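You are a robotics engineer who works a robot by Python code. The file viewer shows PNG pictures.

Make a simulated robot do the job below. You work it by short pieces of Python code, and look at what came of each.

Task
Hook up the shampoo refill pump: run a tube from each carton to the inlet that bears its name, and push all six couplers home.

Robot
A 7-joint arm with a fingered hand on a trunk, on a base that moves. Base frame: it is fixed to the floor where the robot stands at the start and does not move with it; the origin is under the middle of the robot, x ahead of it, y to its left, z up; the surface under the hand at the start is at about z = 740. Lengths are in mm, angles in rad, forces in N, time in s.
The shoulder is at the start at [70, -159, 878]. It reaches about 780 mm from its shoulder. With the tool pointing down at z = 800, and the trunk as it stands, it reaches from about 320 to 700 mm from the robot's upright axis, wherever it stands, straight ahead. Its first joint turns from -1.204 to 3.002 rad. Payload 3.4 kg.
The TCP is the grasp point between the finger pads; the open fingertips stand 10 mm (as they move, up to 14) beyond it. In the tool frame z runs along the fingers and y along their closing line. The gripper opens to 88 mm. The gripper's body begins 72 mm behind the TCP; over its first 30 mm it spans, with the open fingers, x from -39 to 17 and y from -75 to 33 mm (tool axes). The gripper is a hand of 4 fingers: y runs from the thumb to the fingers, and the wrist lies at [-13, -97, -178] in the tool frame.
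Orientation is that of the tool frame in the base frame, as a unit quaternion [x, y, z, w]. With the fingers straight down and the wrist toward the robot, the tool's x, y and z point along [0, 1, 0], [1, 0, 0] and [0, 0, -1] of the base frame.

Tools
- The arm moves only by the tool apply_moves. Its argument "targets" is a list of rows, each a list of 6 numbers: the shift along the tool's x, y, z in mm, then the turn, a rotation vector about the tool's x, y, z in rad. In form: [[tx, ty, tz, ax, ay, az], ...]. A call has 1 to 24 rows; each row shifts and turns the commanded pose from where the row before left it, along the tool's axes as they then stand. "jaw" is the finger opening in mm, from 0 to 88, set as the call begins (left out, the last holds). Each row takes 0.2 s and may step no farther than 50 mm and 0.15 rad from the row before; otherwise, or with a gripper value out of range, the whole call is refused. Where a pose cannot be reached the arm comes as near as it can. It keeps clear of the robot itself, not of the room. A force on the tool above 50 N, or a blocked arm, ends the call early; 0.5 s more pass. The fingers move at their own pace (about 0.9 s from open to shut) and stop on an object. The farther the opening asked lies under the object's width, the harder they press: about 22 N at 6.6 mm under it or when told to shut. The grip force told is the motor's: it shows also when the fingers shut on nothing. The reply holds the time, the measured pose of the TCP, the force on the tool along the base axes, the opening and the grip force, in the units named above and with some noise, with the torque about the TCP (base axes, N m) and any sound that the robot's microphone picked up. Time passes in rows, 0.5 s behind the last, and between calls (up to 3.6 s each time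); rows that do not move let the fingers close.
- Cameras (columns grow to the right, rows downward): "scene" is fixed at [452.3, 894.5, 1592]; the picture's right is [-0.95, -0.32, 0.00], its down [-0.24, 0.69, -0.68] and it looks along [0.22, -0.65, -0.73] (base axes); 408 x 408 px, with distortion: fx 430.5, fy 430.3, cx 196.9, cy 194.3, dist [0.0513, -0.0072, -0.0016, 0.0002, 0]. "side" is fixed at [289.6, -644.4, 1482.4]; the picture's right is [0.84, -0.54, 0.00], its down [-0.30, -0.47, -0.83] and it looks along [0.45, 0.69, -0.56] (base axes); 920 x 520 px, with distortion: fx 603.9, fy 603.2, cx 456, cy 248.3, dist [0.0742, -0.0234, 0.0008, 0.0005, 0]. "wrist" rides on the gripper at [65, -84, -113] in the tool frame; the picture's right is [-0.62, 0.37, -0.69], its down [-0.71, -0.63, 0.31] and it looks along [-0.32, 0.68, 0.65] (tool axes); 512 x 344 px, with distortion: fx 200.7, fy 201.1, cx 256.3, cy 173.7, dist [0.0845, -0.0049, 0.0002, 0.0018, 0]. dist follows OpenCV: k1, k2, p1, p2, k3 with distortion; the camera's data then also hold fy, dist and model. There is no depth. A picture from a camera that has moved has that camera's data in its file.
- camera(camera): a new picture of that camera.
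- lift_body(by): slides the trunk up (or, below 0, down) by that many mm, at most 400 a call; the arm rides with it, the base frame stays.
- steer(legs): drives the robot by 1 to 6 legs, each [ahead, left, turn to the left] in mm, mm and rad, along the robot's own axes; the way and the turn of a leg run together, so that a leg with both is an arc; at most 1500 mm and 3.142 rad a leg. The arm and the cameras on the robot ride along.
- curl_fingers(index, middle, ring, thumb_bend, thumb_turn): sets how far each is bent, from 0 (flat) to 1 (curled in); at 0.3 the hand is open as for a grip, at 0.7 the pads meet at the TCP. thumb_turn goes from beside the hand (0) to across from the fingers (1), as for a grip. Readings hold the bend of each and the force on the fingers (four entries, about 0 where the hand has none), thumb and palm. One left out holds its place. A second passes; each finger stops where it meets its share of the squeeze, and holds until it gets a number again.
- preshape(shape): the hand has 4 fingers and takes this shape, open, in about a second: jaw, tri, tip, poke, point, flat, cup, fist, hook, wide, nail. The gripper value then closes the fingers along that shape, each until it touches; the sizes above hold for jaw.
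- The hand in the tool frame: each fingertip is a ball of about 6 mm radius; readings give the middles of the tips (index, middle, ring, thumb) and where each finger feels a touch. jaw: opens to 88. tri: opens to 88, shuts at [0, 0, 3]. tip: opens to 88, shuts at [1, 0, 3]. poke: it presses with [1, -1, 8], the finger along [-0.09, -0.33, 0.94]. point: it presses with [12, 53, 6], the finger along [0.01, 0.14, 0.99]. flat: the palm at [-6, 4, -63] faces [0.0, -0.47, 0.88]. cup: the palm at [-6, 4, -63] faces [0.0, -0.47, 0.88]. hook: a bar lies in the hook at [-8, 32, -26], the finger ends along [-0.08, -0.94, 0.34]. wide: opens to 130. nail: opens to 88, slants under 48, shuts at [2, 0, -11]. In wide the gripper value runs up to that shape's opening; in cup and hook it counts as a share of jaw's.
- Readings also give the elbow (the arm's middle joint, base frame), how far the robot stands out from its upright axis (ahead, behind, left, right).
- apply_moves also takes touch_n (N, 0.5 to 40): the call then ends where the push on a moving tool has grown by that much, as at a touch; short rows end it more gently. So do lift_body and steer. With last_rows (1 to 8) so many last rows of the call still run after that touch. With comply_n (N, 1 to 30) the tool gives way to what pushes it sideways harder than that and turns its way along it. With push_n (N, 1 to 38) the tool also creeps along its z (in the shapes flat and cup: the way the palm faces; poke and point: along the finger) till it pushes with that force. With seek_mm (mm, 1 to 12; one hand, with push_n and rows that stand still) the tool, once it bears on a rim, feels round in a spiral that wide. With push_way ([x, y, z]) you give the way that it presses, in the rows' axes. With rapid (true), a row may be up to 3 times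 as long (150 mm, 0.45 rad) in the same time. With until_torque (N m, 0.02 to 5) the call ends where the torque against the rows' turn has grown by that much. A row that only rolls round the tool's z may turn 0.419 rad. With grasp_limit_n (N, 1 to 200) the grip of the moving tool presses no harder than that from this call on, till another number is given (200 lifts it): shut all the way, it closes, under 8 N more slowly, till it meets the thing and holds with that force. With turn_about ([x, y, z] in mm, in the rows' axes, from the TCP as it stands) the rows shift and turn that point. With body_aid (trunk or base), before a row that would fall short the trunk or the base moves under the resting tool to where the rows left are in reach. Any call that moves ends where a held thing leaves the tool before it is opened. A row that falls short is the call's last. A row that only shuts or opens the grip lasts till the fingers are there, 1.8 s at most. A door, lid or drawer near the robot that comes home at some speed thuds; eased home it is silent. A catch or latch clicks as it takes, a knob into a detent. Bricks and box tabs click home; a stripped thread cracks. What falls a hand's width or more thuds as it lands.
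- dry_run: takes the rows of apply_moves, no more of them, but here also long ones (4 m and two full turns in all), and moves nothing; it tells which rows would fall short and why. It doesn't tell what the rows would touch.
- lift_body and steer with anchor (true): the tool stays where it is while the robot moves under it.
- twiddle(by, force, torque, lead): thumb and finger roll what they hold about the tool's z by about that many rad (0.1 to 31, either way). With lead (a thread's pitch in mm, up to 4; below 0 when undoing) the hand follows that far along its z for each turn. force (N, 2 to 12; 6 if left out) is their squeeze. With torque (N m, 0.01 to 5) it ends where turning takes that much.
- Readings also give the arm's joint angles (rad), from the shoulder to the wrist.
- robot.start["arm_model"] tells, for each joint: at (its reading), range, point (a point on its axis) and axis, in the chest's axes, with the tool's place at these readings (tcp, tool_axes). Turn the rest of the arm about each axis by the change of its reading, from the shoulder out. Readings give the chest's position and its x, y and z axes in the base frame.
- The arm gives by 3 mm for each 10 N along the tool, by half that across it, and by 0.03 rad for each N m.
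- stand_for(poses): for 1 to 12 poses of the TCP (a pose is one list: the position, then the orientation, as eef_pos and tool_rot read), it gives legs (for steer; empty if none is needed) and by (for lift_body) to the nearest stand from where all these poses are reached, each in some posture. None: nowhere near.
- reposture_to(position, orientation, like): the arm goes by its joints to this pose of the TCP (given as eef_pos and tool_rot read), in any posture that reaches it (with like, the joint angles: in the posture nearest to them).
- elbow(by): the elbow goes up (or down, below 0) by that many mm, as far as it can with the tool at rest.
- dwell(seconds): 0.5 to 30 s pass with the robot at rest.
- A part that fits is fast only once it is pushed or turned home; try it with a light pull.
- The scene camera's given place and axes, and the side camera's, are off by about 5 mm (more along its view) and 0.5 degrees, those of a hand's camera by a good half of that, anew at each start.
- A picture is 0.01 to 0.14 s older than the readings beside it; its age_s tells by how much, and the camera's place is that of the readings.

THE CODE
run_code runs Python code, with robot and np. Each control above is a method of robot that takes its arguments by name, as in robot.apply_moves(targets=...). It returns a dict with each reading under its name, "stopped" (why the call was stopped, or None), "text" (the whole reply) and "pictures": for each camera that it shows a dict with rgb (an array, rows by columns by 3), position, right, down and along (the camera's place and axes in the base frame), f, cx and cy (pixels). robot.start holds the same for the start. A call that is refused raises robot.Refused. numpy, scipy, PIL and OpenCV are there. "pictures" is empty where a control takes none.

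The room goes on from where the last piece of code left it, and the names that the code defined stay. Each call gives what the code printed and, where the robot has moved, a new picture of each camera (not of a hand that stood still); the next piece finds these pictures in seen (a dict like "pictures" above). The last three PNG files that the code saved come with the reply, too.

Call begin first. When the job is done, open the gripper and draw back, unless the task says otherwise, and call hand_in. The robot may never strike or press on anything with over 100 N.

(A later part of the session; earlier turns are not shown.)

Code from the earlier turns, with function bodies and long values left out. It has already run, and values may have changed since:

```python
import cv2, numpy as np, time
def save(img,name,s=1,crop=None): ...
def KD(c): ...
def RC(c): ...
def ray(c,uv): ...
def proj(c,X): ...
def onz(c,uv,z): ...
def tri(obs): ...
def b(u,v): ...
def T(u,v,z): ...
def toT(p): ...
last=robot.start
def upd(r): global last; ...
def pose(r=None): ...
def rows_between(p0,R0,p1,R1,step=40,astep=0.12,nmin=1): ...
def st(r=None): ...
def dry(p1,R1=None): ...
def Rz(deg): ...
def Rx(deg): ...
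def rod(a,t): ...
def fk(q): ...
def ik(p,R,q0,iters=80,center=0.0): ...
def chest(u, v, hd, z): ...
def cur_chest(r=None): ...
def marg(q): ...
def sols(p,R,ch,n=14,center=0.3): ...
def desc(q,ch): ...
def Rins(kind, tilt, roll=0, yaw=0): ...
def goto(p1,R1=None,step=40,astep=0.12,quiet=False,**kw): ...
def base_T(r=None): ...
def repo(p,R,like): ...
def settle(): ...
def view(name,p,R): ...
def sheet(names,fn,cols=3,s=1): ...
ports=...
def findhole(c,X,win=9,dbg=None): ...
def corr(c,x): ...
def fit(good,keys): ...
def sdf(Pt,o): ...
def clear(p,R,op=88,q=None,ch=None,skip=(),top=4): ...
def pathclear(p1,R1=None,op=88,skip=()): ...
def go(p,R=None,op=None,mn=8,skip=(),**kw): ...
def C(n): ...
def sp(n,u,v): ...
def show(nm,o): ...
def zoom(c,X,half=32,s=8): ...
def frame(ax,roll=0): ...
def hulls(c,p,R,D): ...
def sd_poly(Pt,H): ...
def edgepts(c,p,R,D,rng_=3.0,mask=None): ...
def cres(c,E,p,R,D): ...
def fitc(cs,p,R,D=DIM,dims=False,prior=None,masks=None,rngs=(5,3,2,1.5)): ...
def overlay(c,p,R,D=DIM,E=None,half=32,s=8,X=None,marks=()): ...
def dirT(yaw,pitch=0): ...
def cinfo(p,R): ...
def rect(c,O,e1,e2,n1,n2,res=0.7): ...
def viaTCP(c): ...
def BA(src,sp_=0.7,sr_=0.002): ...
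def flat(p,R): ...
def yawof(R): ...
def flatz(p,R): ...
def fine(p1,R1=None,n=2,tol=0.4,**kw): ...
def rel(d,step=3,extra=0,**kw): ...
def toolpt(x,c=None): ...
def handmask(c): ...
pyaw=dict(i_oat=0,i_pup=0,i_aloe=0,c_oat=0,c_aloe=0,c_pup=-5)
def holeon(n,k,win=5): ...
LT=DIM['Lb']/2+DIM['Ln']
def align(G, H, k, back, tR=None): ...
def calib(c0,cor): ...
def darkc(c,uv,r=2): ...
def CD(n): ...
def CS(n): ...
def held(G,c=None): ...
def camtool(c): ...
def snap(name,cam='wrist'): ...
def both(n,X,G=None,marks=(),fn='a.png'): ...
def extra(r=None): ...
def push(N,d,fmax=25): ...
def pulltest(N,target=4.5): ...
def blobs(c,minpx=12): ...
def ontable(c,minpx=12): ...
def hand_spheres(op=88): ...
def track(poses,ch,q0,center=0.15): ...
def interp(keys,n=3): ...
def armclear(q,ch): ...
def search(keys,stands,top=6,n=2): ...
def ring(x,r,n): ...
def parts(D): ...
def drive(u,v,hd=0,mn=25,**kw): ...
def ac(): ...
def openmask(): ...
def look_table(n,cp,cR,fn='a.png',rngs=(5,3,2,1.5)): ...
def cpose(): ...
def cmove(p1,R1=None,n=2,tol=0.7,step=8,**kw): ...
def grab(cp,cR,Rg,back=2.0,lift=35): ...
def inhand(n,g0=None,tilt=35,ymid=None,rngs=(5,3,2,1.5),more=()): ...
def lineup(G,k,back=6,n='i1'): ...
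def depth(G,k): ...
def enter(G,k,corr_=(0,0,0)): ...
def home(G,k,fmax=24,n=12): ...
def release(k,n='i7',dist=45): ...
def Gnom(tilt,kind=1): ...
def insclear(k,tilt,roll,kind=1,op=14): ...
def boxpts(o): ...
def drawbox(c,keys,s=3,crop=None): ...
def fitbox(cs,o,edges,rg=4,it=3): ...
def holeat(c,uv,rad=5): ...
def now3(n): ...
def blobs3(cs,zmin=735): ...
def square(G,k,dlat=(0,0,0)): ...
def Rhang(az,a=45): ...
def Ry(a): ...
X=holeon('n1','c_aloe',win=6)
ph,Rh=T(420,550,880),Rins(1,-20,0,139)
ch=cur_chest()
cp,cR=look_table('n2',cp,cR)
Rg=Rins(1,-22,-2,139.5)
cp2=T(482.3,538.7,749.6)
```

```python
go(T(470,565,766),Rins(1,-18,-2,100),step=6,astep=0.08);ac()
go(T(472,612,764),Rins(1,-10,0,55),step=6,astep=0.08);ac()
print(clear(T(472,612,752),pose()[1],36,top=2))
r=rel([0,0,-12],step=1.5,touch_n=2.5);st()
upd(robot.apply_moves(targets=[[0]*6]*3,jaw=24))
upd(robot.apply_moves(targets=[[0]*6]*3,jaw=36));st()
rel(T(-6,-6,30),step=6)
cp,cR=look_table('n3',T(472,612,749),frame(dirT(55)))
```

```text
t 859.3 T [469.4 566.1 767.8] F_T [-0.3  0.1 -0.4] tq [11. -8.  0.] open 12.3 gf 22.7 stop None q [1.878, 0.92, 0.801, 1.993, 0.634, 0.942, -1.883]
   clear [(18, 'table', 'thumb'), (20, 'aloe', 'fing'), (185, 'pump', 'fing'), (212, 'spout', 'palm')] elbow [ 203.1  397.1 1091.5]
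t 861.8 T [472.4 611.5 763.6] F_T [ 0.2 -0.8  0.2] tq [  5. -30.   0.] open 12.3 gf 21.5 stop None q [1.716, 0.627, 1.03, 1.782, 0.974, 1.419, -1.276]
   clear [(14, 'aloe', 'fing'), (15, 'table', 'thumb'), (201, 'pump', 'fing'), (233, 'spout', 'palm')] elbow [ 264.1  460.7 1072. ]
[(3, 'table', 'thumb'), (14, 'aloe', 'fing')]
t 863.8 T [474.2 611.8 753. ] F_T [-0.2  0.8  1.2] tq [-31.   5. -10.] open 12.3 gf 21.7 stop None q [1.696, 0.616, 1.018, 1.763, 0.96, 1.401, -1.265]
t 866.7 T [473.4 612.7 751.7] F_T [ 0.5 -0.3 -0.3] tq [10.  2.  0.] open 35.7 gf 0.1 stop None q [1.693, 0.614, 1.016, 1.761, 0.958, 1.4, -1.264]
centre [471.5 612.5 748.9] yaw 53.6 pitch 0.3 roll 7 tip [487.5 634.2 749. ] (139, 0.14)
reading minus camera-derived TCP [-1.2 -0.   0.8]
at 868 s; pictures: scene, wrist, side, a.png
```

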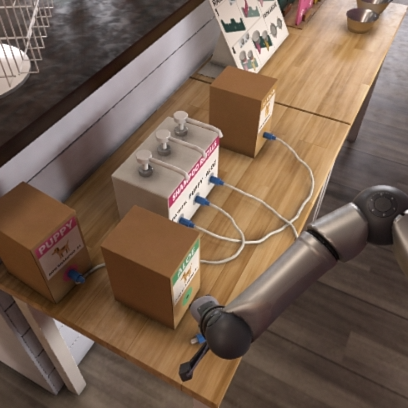

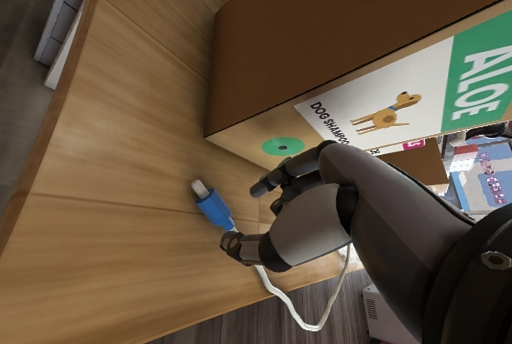

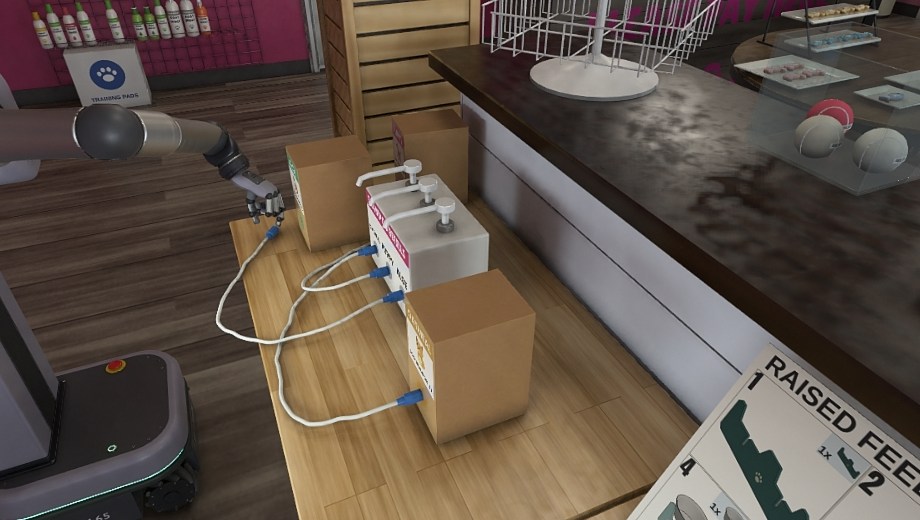

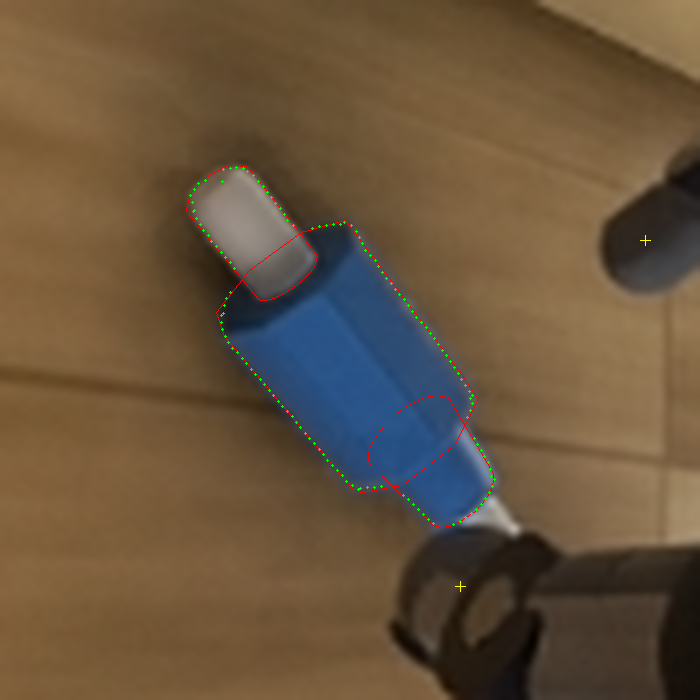

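```python
Rg=Rins(1,42,0,yawof(cR)-1)
go(cp+[0,0,27]-cR[:,0]*12,Rg,step=8,astep=0.1);ac()
print(clear(*pose(),88,top=2))
upd(robot.preshape(shape='tip'));upd(robot.apply_moves(targets=[[0]*6]*4,jaw=36))
cp,cR=look_table('n4',cp,cR)
X=holeon('n3','c_aloe',win=6);print('hole',toT(X))
uvs=[(C(n),findhole(C(n),ports['c_aloe'],6)) for n in ('n1','n3')];Xh,e=tri(uvs);print(toT(Xh),e)
```

```text
t 870.9 T [465.3 601.2 776.1] F_T [-0.   0.1  1.1] tq [  8.  11. -20.] open 35.7 gf 0.1 stop None q [1.506, 1.197, 1.089, 2.119, 0.147, 0.808, -0.557]
   clear [(27, 'table', 'thumb'), (40, 'aloe', 'fing'), (195, 'pump', 'fing'), (222, 'spout', 'fing')] elbow [ 144.9  356.5 1033. ]
[(19, 'aloe', 'fing'), (27, 'table', 'thumb')]
centre [470.5 611.3 748.9] yaw 53.4 pitch -0.0 roll 11 tip [486.6 633.  748.9] (101, 0.13)
reading minus camera-derived TCP [ 0.9 -0.1  0.9]
hole [532.1 567.7 789.3]
[531.7 568.6 789.9] [0.1 0.1]
at 874 s; pictures: scene, wrist, side, a.png
```

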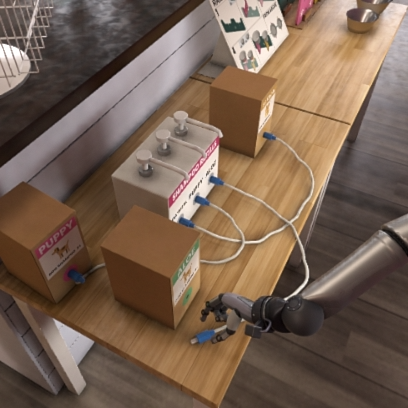

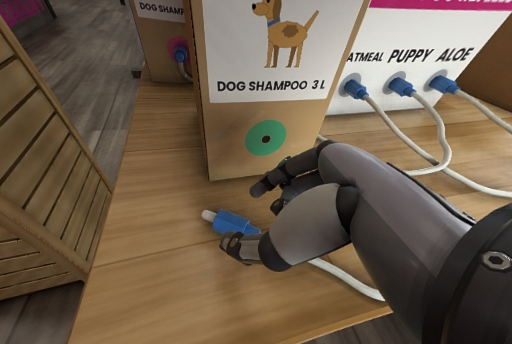

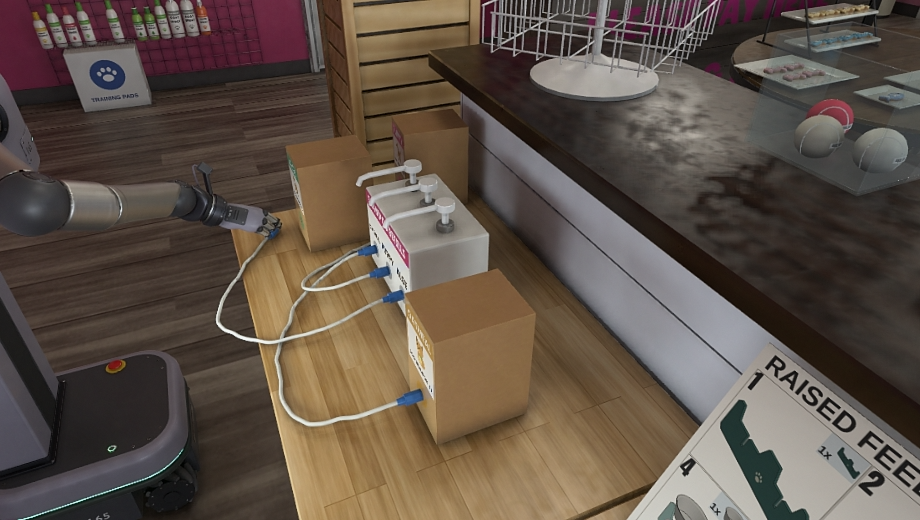

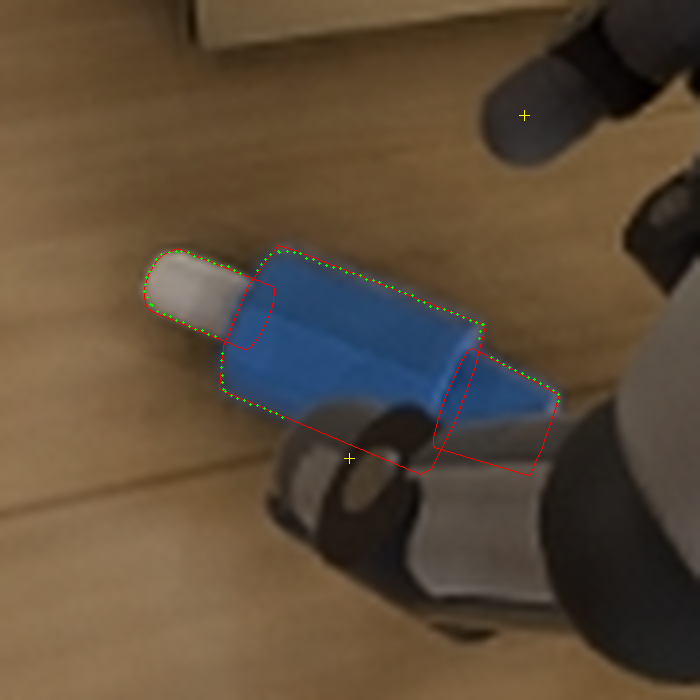

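```python
uvs=[(C(n),findhole(C(n),ports['c_aloe'],6)) for n in ('n1','n3','n4')];Xh,e=tri(uvs);print(toT(Xh),e,toT(holeon('n4','c_aloe',6)))
Rg=Rins(1,42,2,yawof(cR)-1)
grab(cp+[0,0,0.5],cR,Rg,back=1.5,lift=0)
G,p,R,E=inhand('g2',tilt=42)
```

```text
[531.5 568.1 789.7] [0.6 0.4 0.8] [532.1 567.  788.8]
grasp clear [(2, 'table', 'fing'), (36, 'aloe', 'fing'), (196, 'pump', 'fing')]
  cam TCP [466.8 609.3 761.1] target [468.5 608.6 760.7] F [0.6 0.2 0.2]
  cam TCP [469.1 608.1 752.6] target [468.5 608.6 751.7] F [-0.6 -0.8  0. ]
   | finger forces: [0.0, 0.1, 0.0, 0.1, 0.0, 0.1] ; fingertips: [[0.4, 22.6, 2.5], [-7.8, -3.2, -39.9], [-21.8, -5.9, -46.4], [0.1, -25.0, 1.3]]
t 881.0 T [469.  608.4 752. ] F_T [ 0.6 -0.1  0.3] tq [ 3. 41.  0.] open 12.5 gf 21.6 stop None q [1.456, 1.134, 1.084, 2.053, 0.115, 0.789, -0.483]
   | mean force: [0.0, 0.08, 0.21] ; finger forces: [20.0, 0.0, 0.0, 0.0, 20.1, 0.1] ; fingertips: [[0.8, 10.9, 3.1], [-6.5, -3.3, -48.1], [-20.9, -4.0, -53.5], [-1.1, -14.0, 1.8]] ; touch: [[0.8, 8.1, 3.3], -, -, [0.0, -8.4, 2.0]]
g2 in hand: centre [ 0.  -1.2  5.2] tilt 43.9 side -2.7 (97, 0.21) | centre [470.3 611.7 748.8] yaw 54.8 pitch -1.4 roll 11 tip [485.8 633.8 748.1]
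at 881 s; pictures: scene, wrist, side
```

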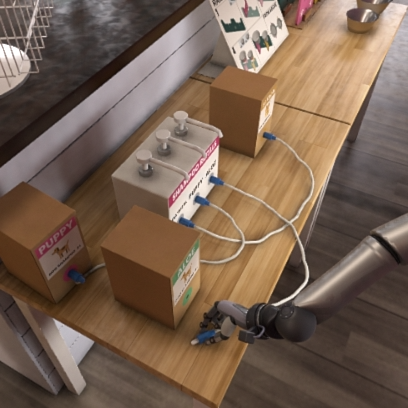

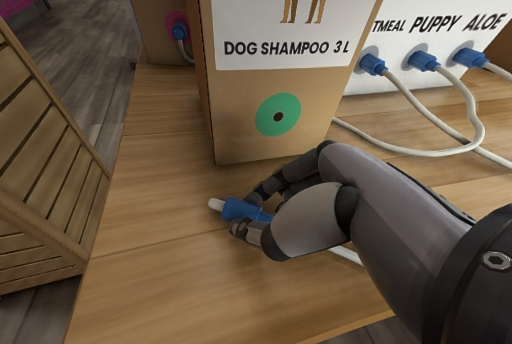

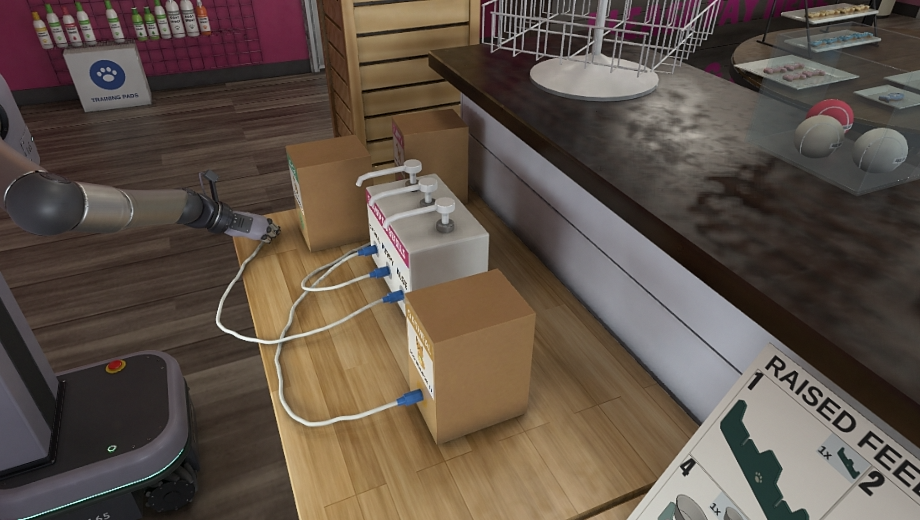

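```python
upd(robot.apply_moves(targets=[[0]*6]*3,jaw=26))
rel(np.array([0,0,-1.3]),step=1,extra=2);extra();print(toT(cpose()[0]))
upd(robot.apply_moves(targets=[[0]*6]*6,jaw=0));st();extra()
snap('g2');G,p,R,E=inhand('g2',tilt=43)
```

```text
| mean force: [-0.04, -0.11, 0.12] ; finger forces: [0.0, 0.0, 0.0, 0.0, 0.1, 0.1] ; fingertips: [[-0.5, 18.9, 2.8], [-6.7, -2.8, -39.8], [-20.6, -5.5, -47.7], [-0.1, -20.0, 2.7]]
[467.5 606.3 751.5]
t 885.3 T [467.1 608.9 751.1] F_T [-0.9 -0.   0.7] tq [-20.  -3.  10.] open 11.4 gf 22.0 stop None q [1.454, 1.133, 1.084, 2.051, 0.113, 0.789, -0.482]
   | mean force: [0.28, -0.15, -0.1] ; finger forces: [21.5, 0.1, 0.0, 0.0, 21.6, 0.0] ; fingertips: [[0.7, 10.4, 2.7], [-6.9, -3.1, -46.1], [-20.7, -5.3, -51.4], [0.2, -13.7, 1.9]] ; touch: [[0.5, 7.1, 2.7], -, -, [0.7, -9.8, 2.2]]
g2 in hand: centre [ 0.3 -1.7  5.5] tilt 43.4 side -1.5 (106, 0.18) | centre [468.5 610.6 747.8] yaw 53.6 pitch -1.1 roll 11 tip [484.5 632.3 747.3]
at 885 s; pictures: scene, wrist, side
```

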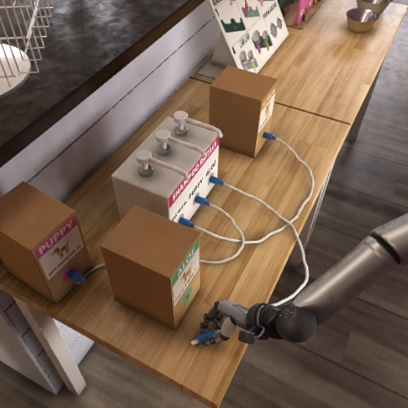

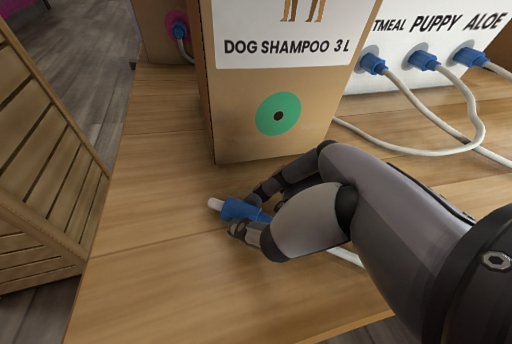

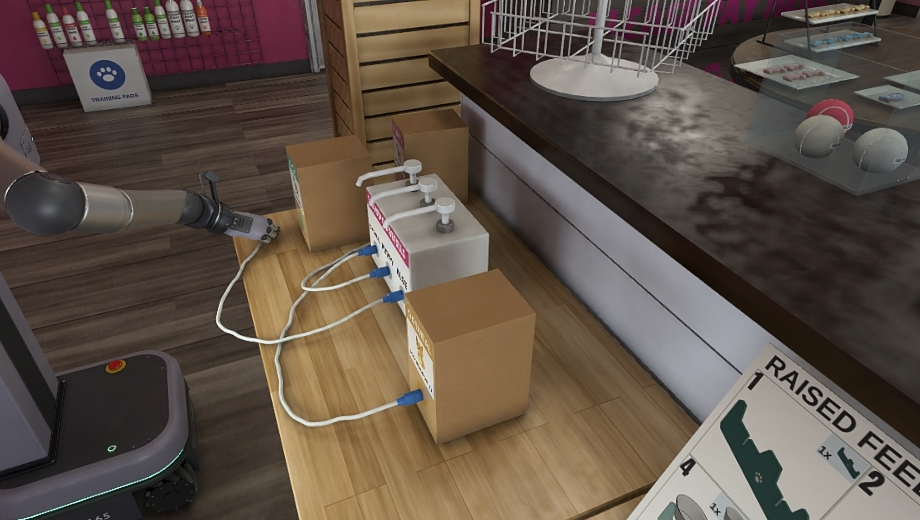

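```python
ports['c_aloe']=T(531.8,567.7,789.6)
rel([0,0,25],step=6)
go(T(468,590,785),Rins(1,42,0,25),step=8,astep=0.08)
go(T(472,568,792),Rins(1,41,-3,-1),step=8,astep=0.08);ac()
w,d,s=now3('i0');G,p,R,E=inhand('i0',G)
X=holeon('i0','c_aloe');print('hole',toT(X),toT(ports['c_aloe']))
uvs=[(C(n),findhole(C(n),ports['c_aloe'],6)) for n in ('n1','n3','n4','g2','i0')];Xh,e=tri(uvs);print(toT(Xh),e)
save(np.hstack([overlay(w,p,R,E=E,half=60,s=6,X=ports['c_aloe']-dirT(0)*35,marks=[ports['c_aloe'],X])]),'a.png')
```

```text
t 888.8 T [467.4 591.2 785. ] F_T [-0.  -1.1 -0.1] tq [-17. -23.  10.] open 11.2 gf 21.9 stop None q [1.492, 1.009, 1.145, 2.155, 0.286, 1.393, -0.251]
t 890.6 T [473.4 566.8 792.5] F_T [ 0.   0.5 -0.4] tq [ 33. -15.  30.] open 11.2 gf 21.9 stop None q [1.419, 0.806, 1.276, 1.979, 0.504, 1.799, -0.058]
   clear [(43, 'table', 'thumb'), (50, 'aloe', 'thumb'), (200, 'pump', 'fing'), (228, 'spout', 'fing')] elbow [ 234.5  425.7 1011.7]
i0 in hand: centre [ 0.6 -1.7  5.4] tilt 38.6 side -2.7 (108, 0.14) | centre [477.2 568.8 787.2] yaw 2.2 pitch 1.8 roll 2 tip [504.2 569.8 788.1]
hole [531.8 568.1 788.2] [531.8 567.7 789.6]
[531.3 567.5 789.6] [1.2 0.8 0.2 2.5 1.2]
at 891 s; pictures: scene, wrist, side, a.png
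```

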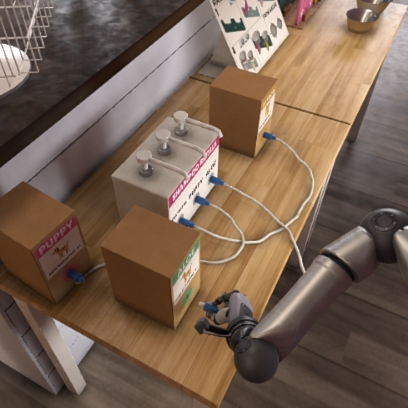

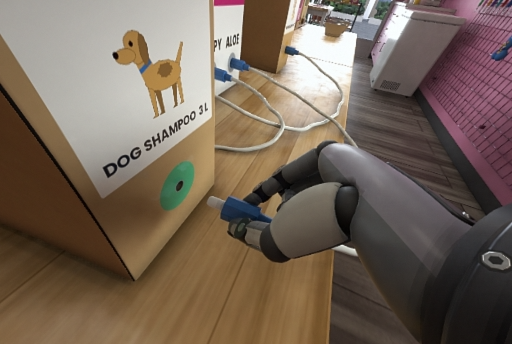

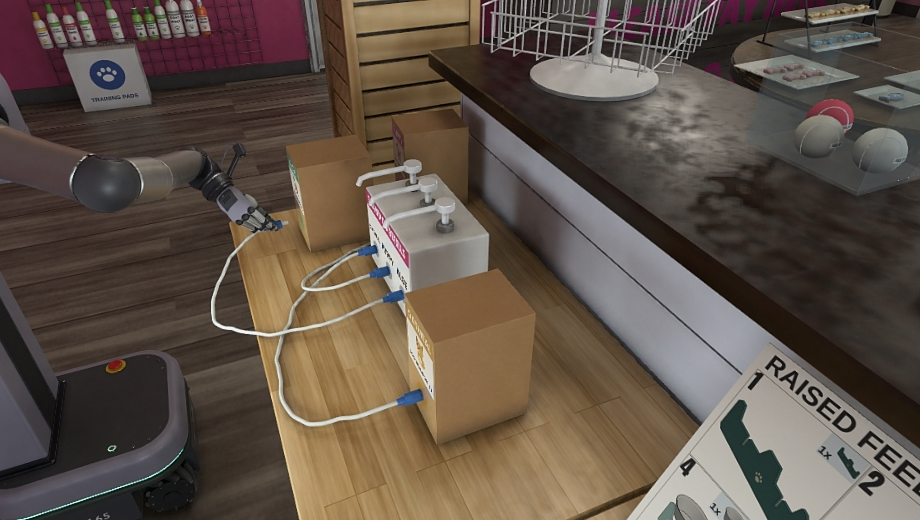

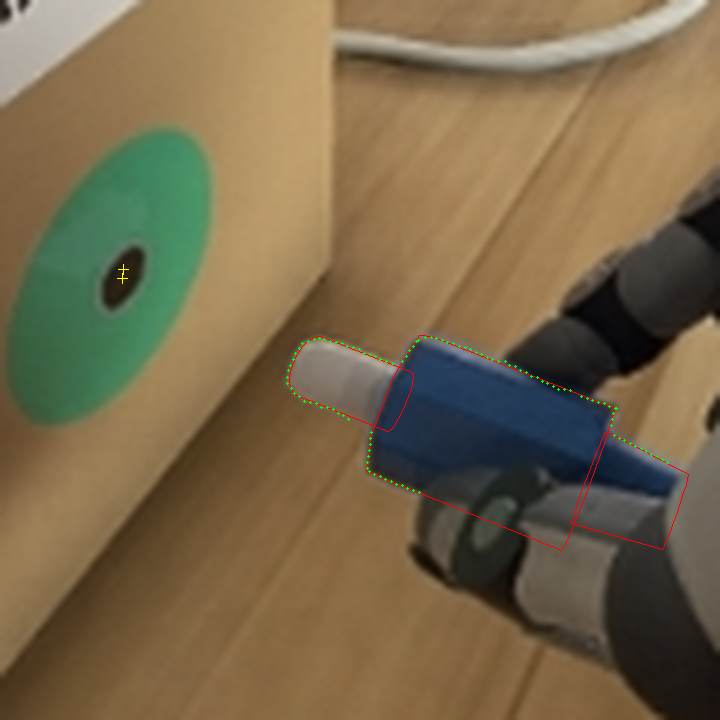

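```python
upd(robot.elbow(by=70));st()
ports['c_aloe']=T(531.6,567.7,789.2)
lineup(G,'c_aloe')
print(toT(holeon('i1','c_aloe',4)))
G2,p,R,E=inhand('i1',G)
```

```text
t 896.2 T [473.2 567.  791.5] F_T [0.8 0.4 0.1] tq [  3. -20.  60.] open 10.4 gf 21.6 stop None q [1.738, 0.658, 0.866, 1.965, 0.724, 1.637, 0.183]
clear at home [(8, 'aloe', 'thumb'), (44, 'table', 'thumb'), (167, 'pump', 'fing'), (199, 'spout', 'fing')]
  cam TCP [493.9 567.6 793.1] target [494.7 566.2 793.1] F [ 0.4 -0.2  0.4]
centre [497.8 568.9 789.2] yaw 0.6 pitch 0.2 roll 2 tip [524.8 569.2 789.3]
   clear [(29, 'aloe', 'thumb'), (43, 'table', 'thumb'), (185, 'pump', 'fing'), (214, 'spout', 'fing')] elbow [ 261.1  463.3 1089.8]
[531.6 571.3 792.9]
i1 in hand: centre [ 0.1 -1.1  4.9] tilt 35.0 side -0.7 (89, 0.2) | centre [497.  568.4 789.3] yaw -1.2 pitch 3.9 roll 4 tip [524.  567.9 791.1]
at 901 s; pictures: scene, wrist, side, a.png
```

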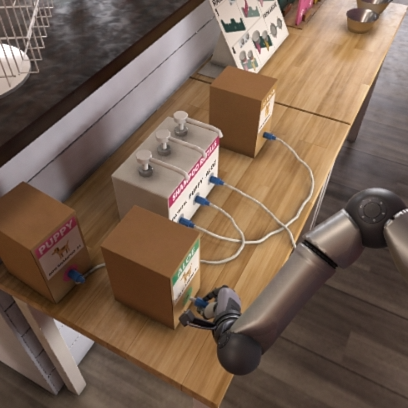

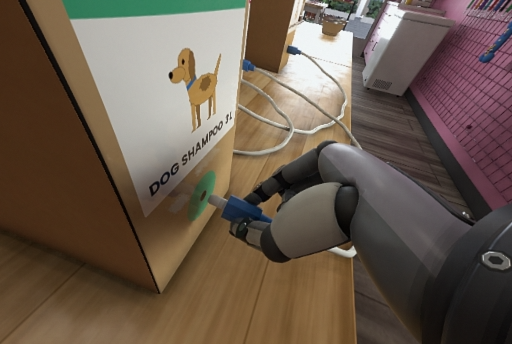

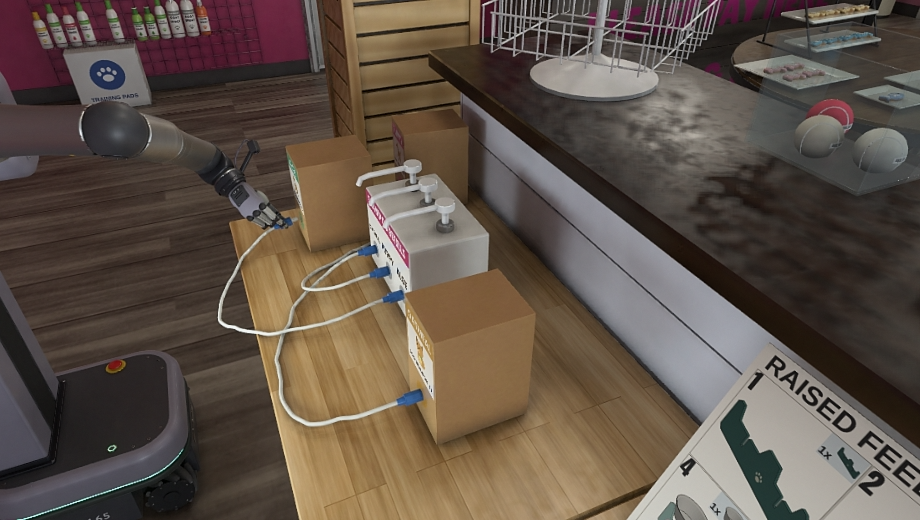

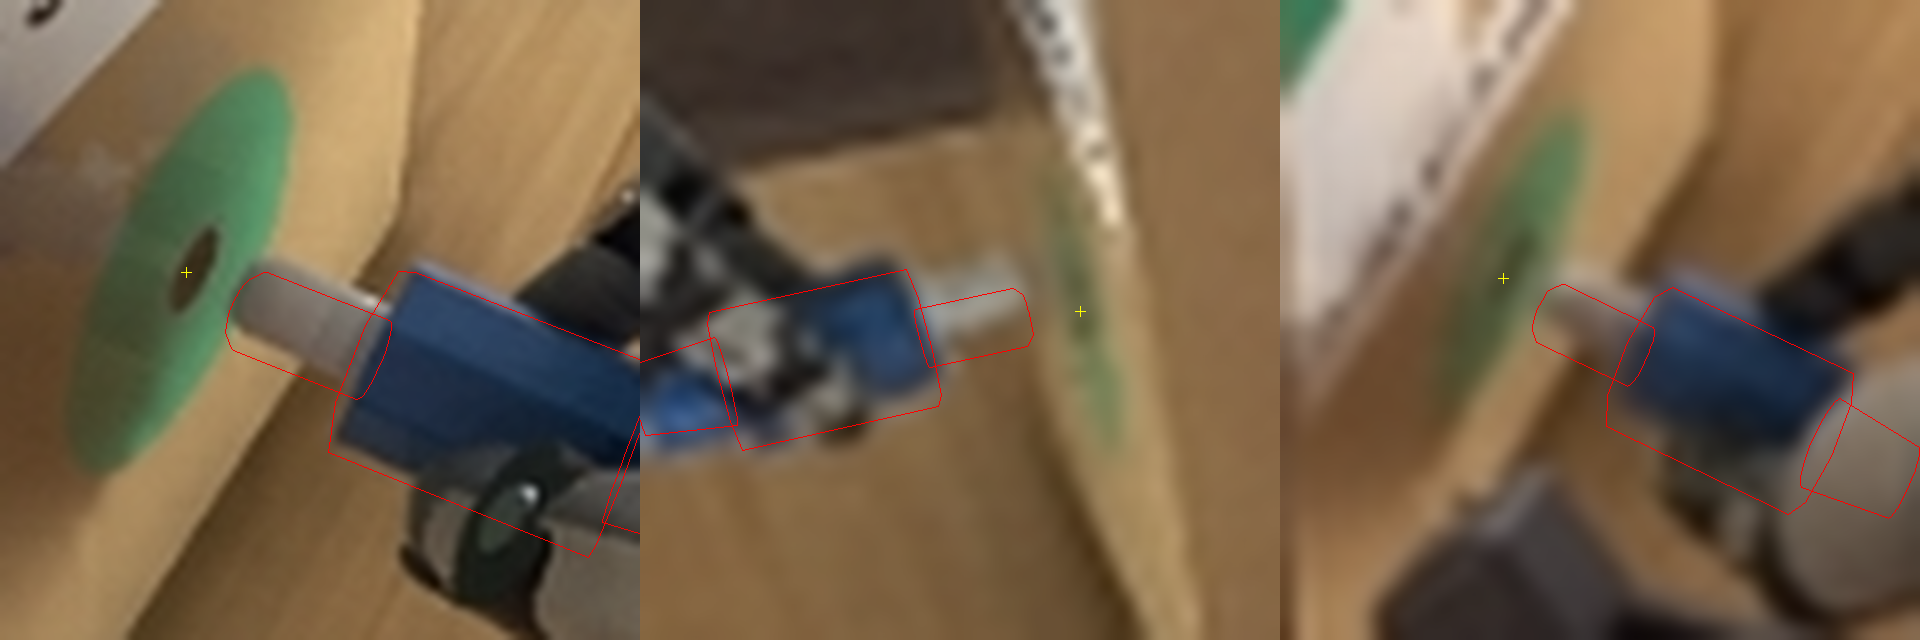

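```python
G=G2
lineup(G,'c_aloe',back=5)
G2,p,R,E=inhand('i1',G)
c=C('i1');uv=holeat(c,proj(c,ports['c_aloe'])[0]+[0.8,0],5);o,dd=ray(c,uv);N=dirT(pyaw['c_aloe']);print(uv,proj(c,ports['c_aloe']),toT(o+dd*((ports['c_aloe']-o)@N)/(dd@N)))
```

```text
clear at home [(8, 'aloe', 'thumb'), (44, 'table', 'thumb'), (165, 'pump', 'fing'), (195, 'spout', 'fing')]
  cam TCP [496.8 567.2 794.8] target [496.7 566.6 793.2] F [ 0.2 -0.6 -0.9]
centre [499.7 568.1 790.7] yaw 0.6 pitch 0.4 roll 3 tip [526.7 568.4 790.8]
   clear [(26, 'aloe', 'thumb'), (46, 'table', 'thumb'), (181, 'pump', 'fing'), (207, 'spout', 'fing')] elbow [ 258.4  461.5 1086.9]
i1 in hand: centre [ 1.3 -1.3  4.9] tilt 25.5 side -4.2 (87, 0.12) | centre [500.8 568.3 791.4] yaw 4.6 pitch 9.7 roll 4 tip [527.3 570.5 796. ]
[206.  194.4] [[205.3 195.7]] [531.6 566.9 789.9]
at 904 s; pictures: scene, wrist, side, a.png
```

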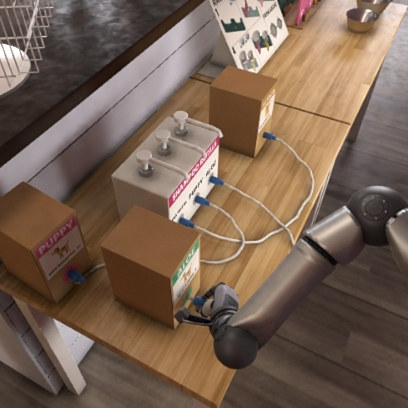

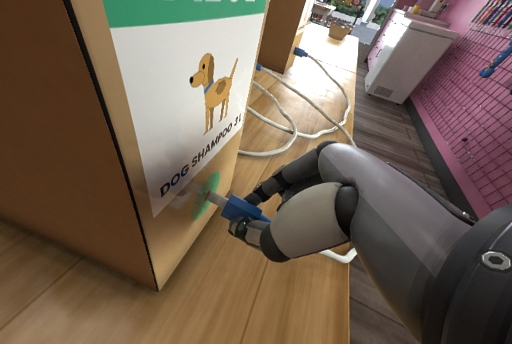

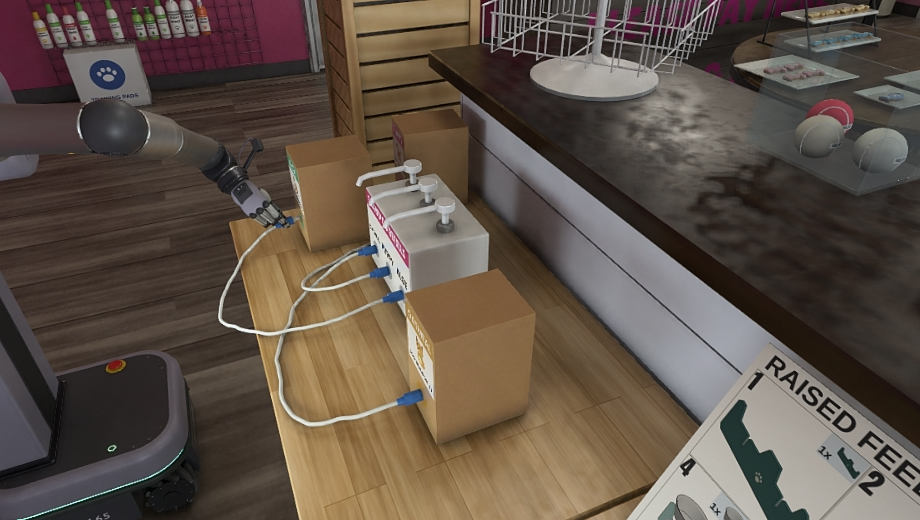

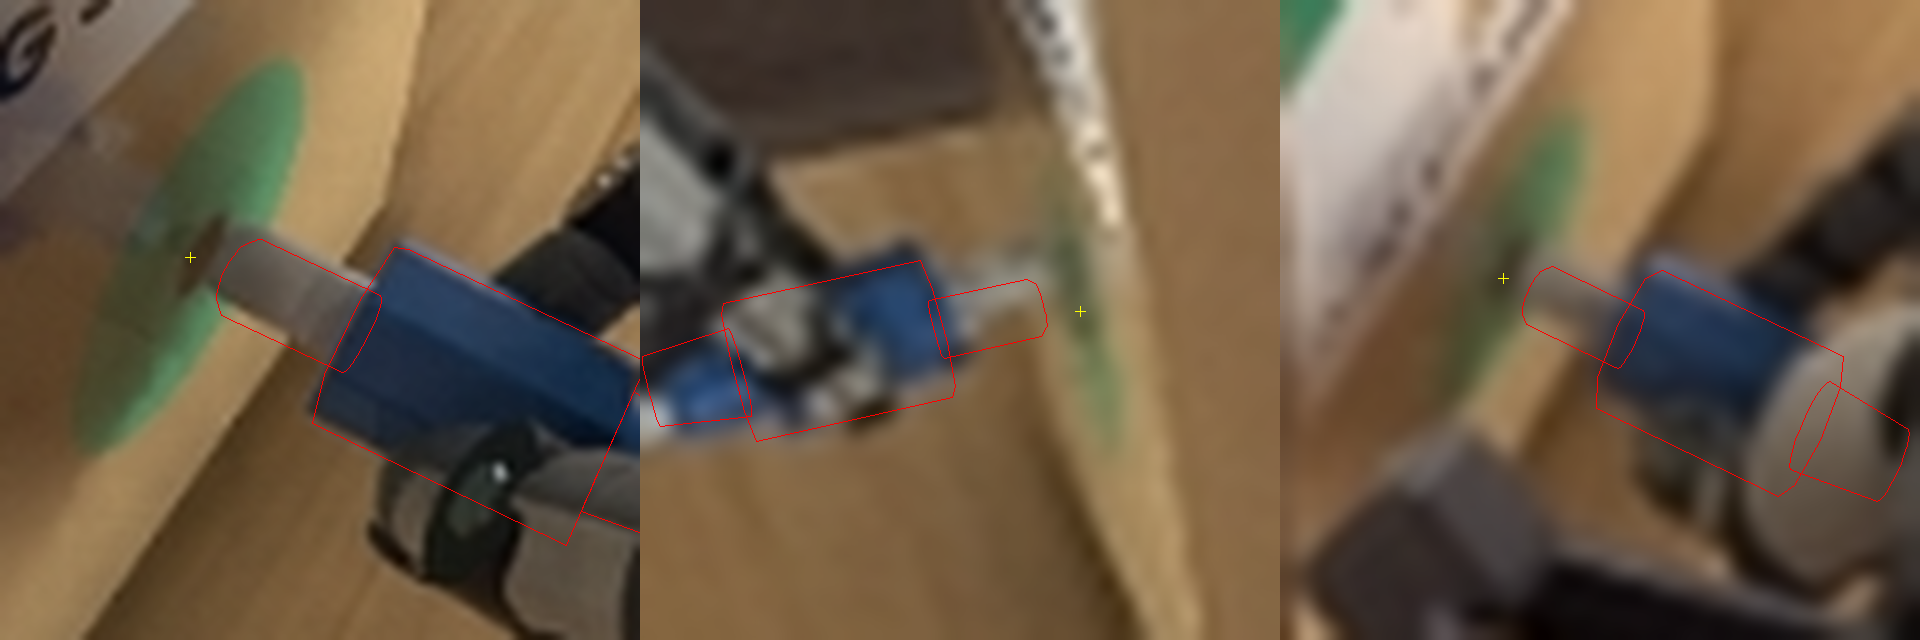

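```python
def greenc(c,X,half=14):
    uv=proj(c,X)[0];x0,y0=int(round(uv[0]))-half,int(round(uv[1]))-half
    im=c['rgb'][y0:y0+2*half+1,x0:x0+2*half+1].astype(float)
    g=(im[...,1]-im[...,0])/(im.sum(2)+1)
    bg=np.percentile(g,30);wt=np.clip((g-bg)/(g.max()-bg)-0.3,0,0.3)
    yy,xx=np.mgrid[:2*half+1,:2*half+1]
    return np.array([x0+(wt*xx).sum()/wt.sum(),y0+(wt*yy).sum()/wt.sum()])
P=ports['c_aloe'];offs={}
for nm,c in (('side',CD('n0s')),('scene',CS('n0c'))):
    uv=greenc(c,P,12);offs[nm]=uv-proj(c,P)[0];print(nm,uv,offs[nm])
print([k for k in CD('n0s')])
def tied(c,nm):
    c=dict(c);c['cx']=c['cx']+offs[nm][0];c['cy']=c['cy']+offs[nm][1];return c
print(proj(tied(CD('n0s'),'side'),P))
def meas(n,G):
    w,d,s=now3(n);d=tied(d,'side');s=tied(s,'scene')
    G,p,R,E=inhand(n,G,more=[d,s])
    save(np.hstack([overlay(c,p,R,half=h,s=s_,X=P-dirT(0)*15,marks=[P]) for c,h,s_ in ((w,40,8),(d,20,16),(s,20,16))]),'a.png')
    return G,p,R
G3,p,R=meas('i2',G2)
```

```text
side [301.3 218.1] [ 0.3 -1.8]
scene [186.7 295.9] [ 0.3 -1. ]
['position', 'right', 'down', 'along', 'f', 'cx', 'cy', 'fy', 'dist', 'model', 'age_s', 'rgb', 'tp', 'tR', 'rp', 'rR']
[[301.3 218.1]]
i2 in hand: centre [0.2 0.3 7.3] tilt 26.5 side -3.8 (163, 0.27) | centre [501.2 566.5 788.9] yaw 4.1 pitch 8.7 roll 1 tip [527.8 568.4 793. ]
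at 904 s; pictures: a.png
```

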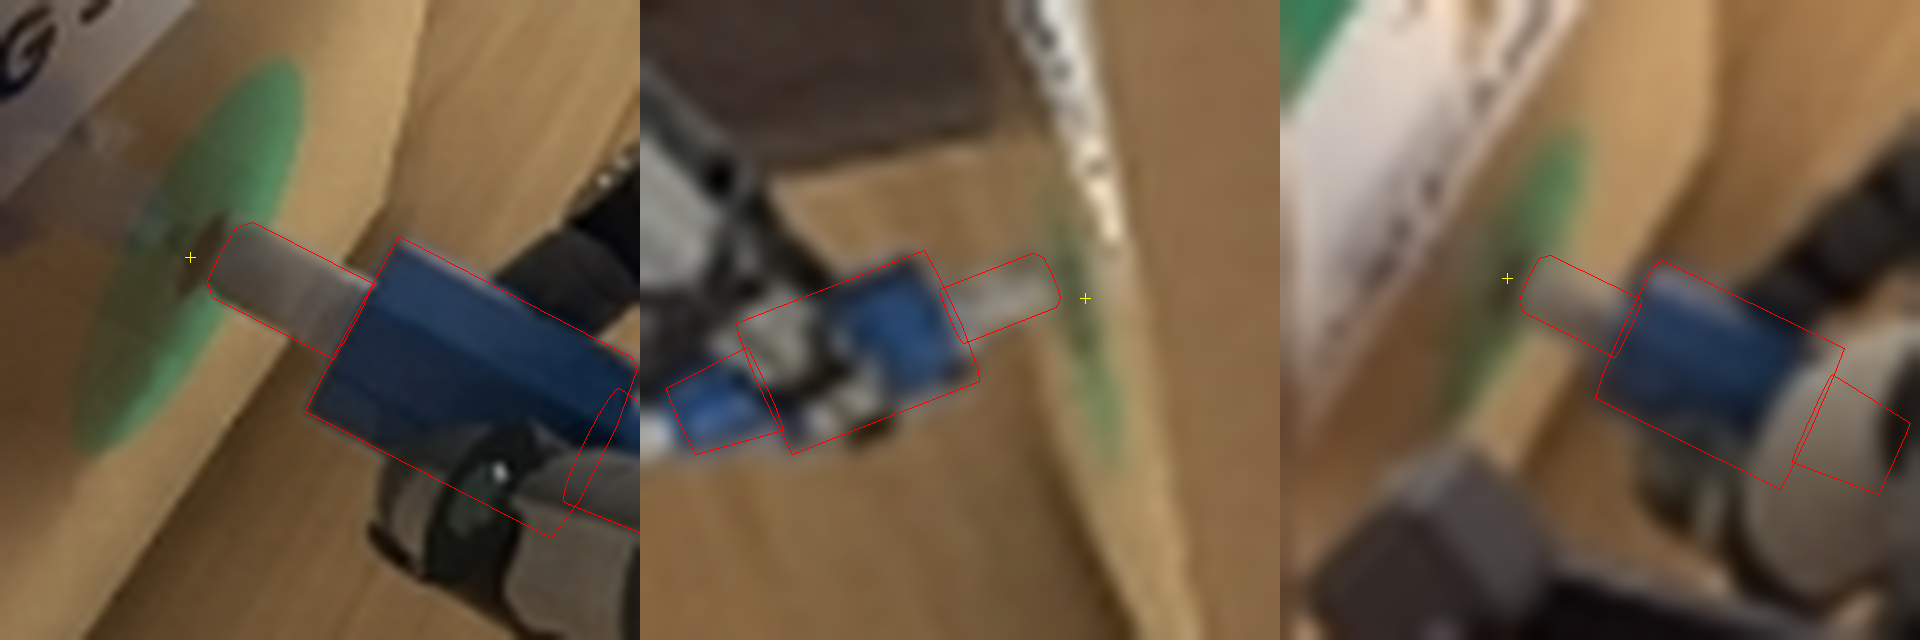

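```python
G=G3
p0,R0=cpose();tip=p0+R0@(G[0]+G[1][:,0]*LT)
Rn=Rz(-3)@R0;tgt=tip+T(0,-1.3,-3.3);p1=tgt-Rn@(G[0]+G[1][:,0]*LT)
upd(robot.apply_moves(targets=rows_between(p0,R0,p1,Rn,1.5,0.02)+[[0]*6]*2,touch_n=4));st()
G3,p,R=meas('i3',G)
c=C('i3');uv=holeat(c,proj(c,P)[0]+[0.8,-0.5],5);o,dd=ray(c,uv);print(toT(o+dd*((P-o)@N)/(dd@N)))
```

```text
t 905.5 T [498.  568.7 791.2] F_T [-0.4  0.4  0. ] tq [-30.  -5. -10.] open 10.4 gf 22.5 stop None q [1.737, 0.597, 0.911, 1.801, 0.866, 1.597, 0.054]
i3 in hand: centre [0.3 0.2 7. ] tilt 26.2 side -3.5 (167, 0.28) | centre [502.2 566.1 786.1] yaw 0.6 pitch 9.0 roll 1 tip [528.9 566.3 790.3]
[531.6 566.8 789.6]
at 906 s; pictures: scene, wrist, side, a.png
```

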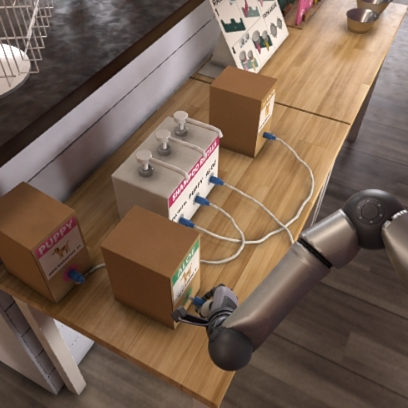

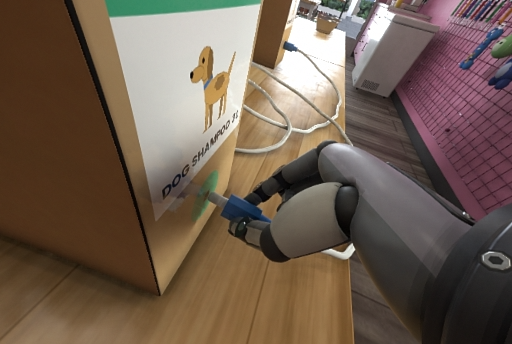

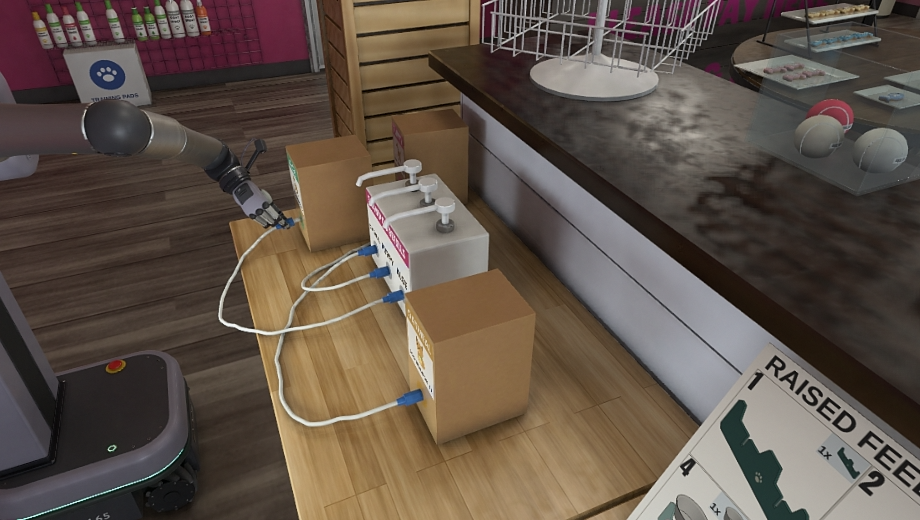

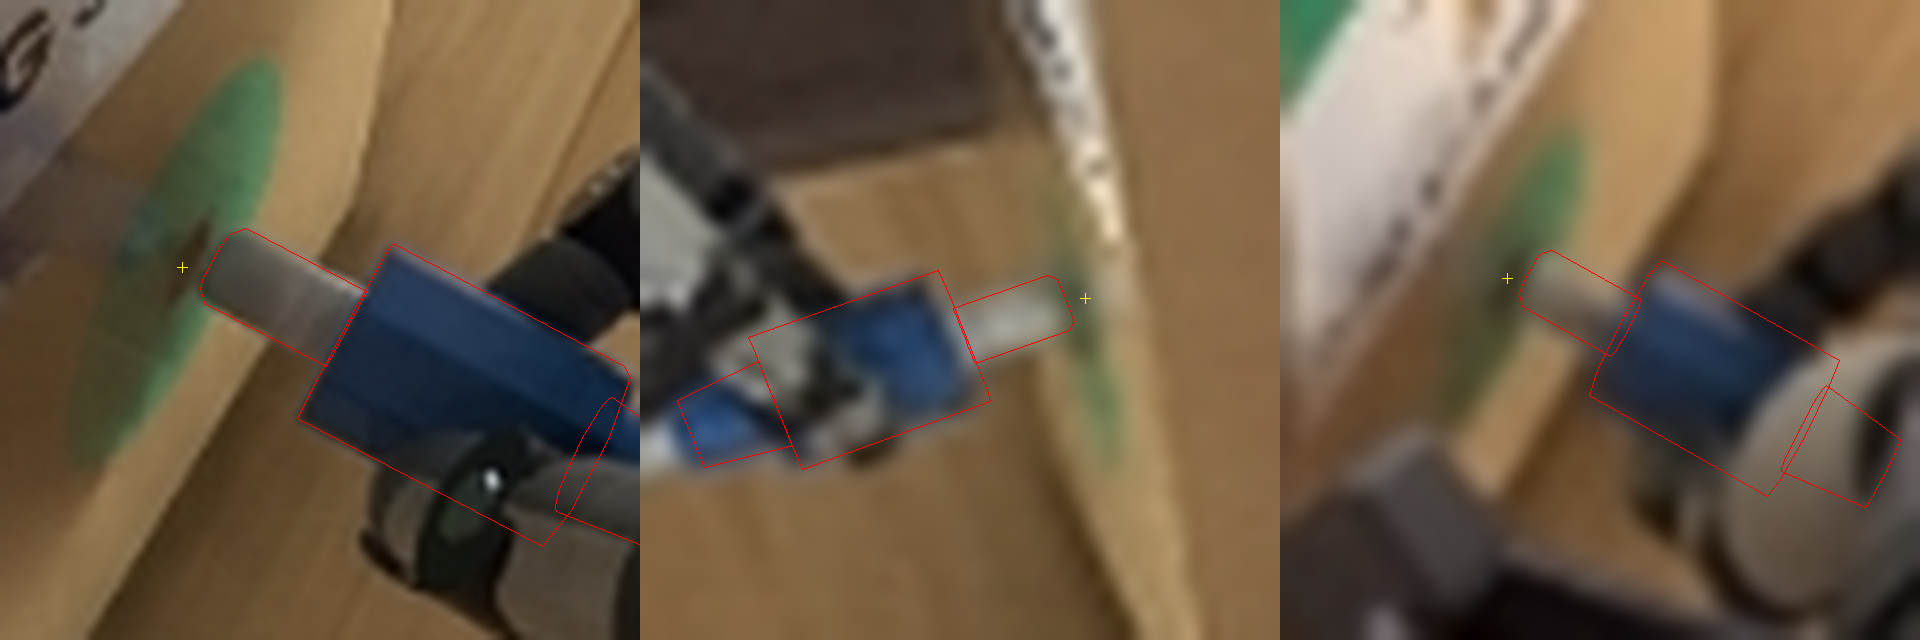

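```python
G=G3
rel(N*5.5+T(0,0.4,-0.4),step=1,touch_n=4,extra=2);st();extra()
G3,p,R=meas('i4',G)
```

```text
t 907.4 T [502.7 567.5 790.1] F_T [-1.8 -0.4 -0.7] tq [-11.   8.  10.] open 10.4 gf 22.3 stop None q [1.731, 0.586, 0.915, 1.78, 0.869, 1.59, 0.047]
   | mean force: [-2.36, -0.27, -0.85] ; finger forces: [21.7, 0.0, 0.0, 0.1, 21.1, 0.1] ; fingertips: [[0.1, 10.3, 3.1], [-8.1, -0.6, -49.1], [-20.6, -3.4, -55.3], [0.4, -13.2, 2.0]] ; touch: [[-0.6, 8.1, 3.0], -, -, [-0.3, -10.3, 2.1]]
i4 in hand: centre [-0.1  0.1  6.5] tilt 26.8 side -2.4 (155, 0.23) | centre [504.4 567.6 785. ] yaw -0.6 pitch 8.5 roll 1 tip [531.1 567.3 789. ]
at 907 s; pictures: scene, wrist, side, a.png
```

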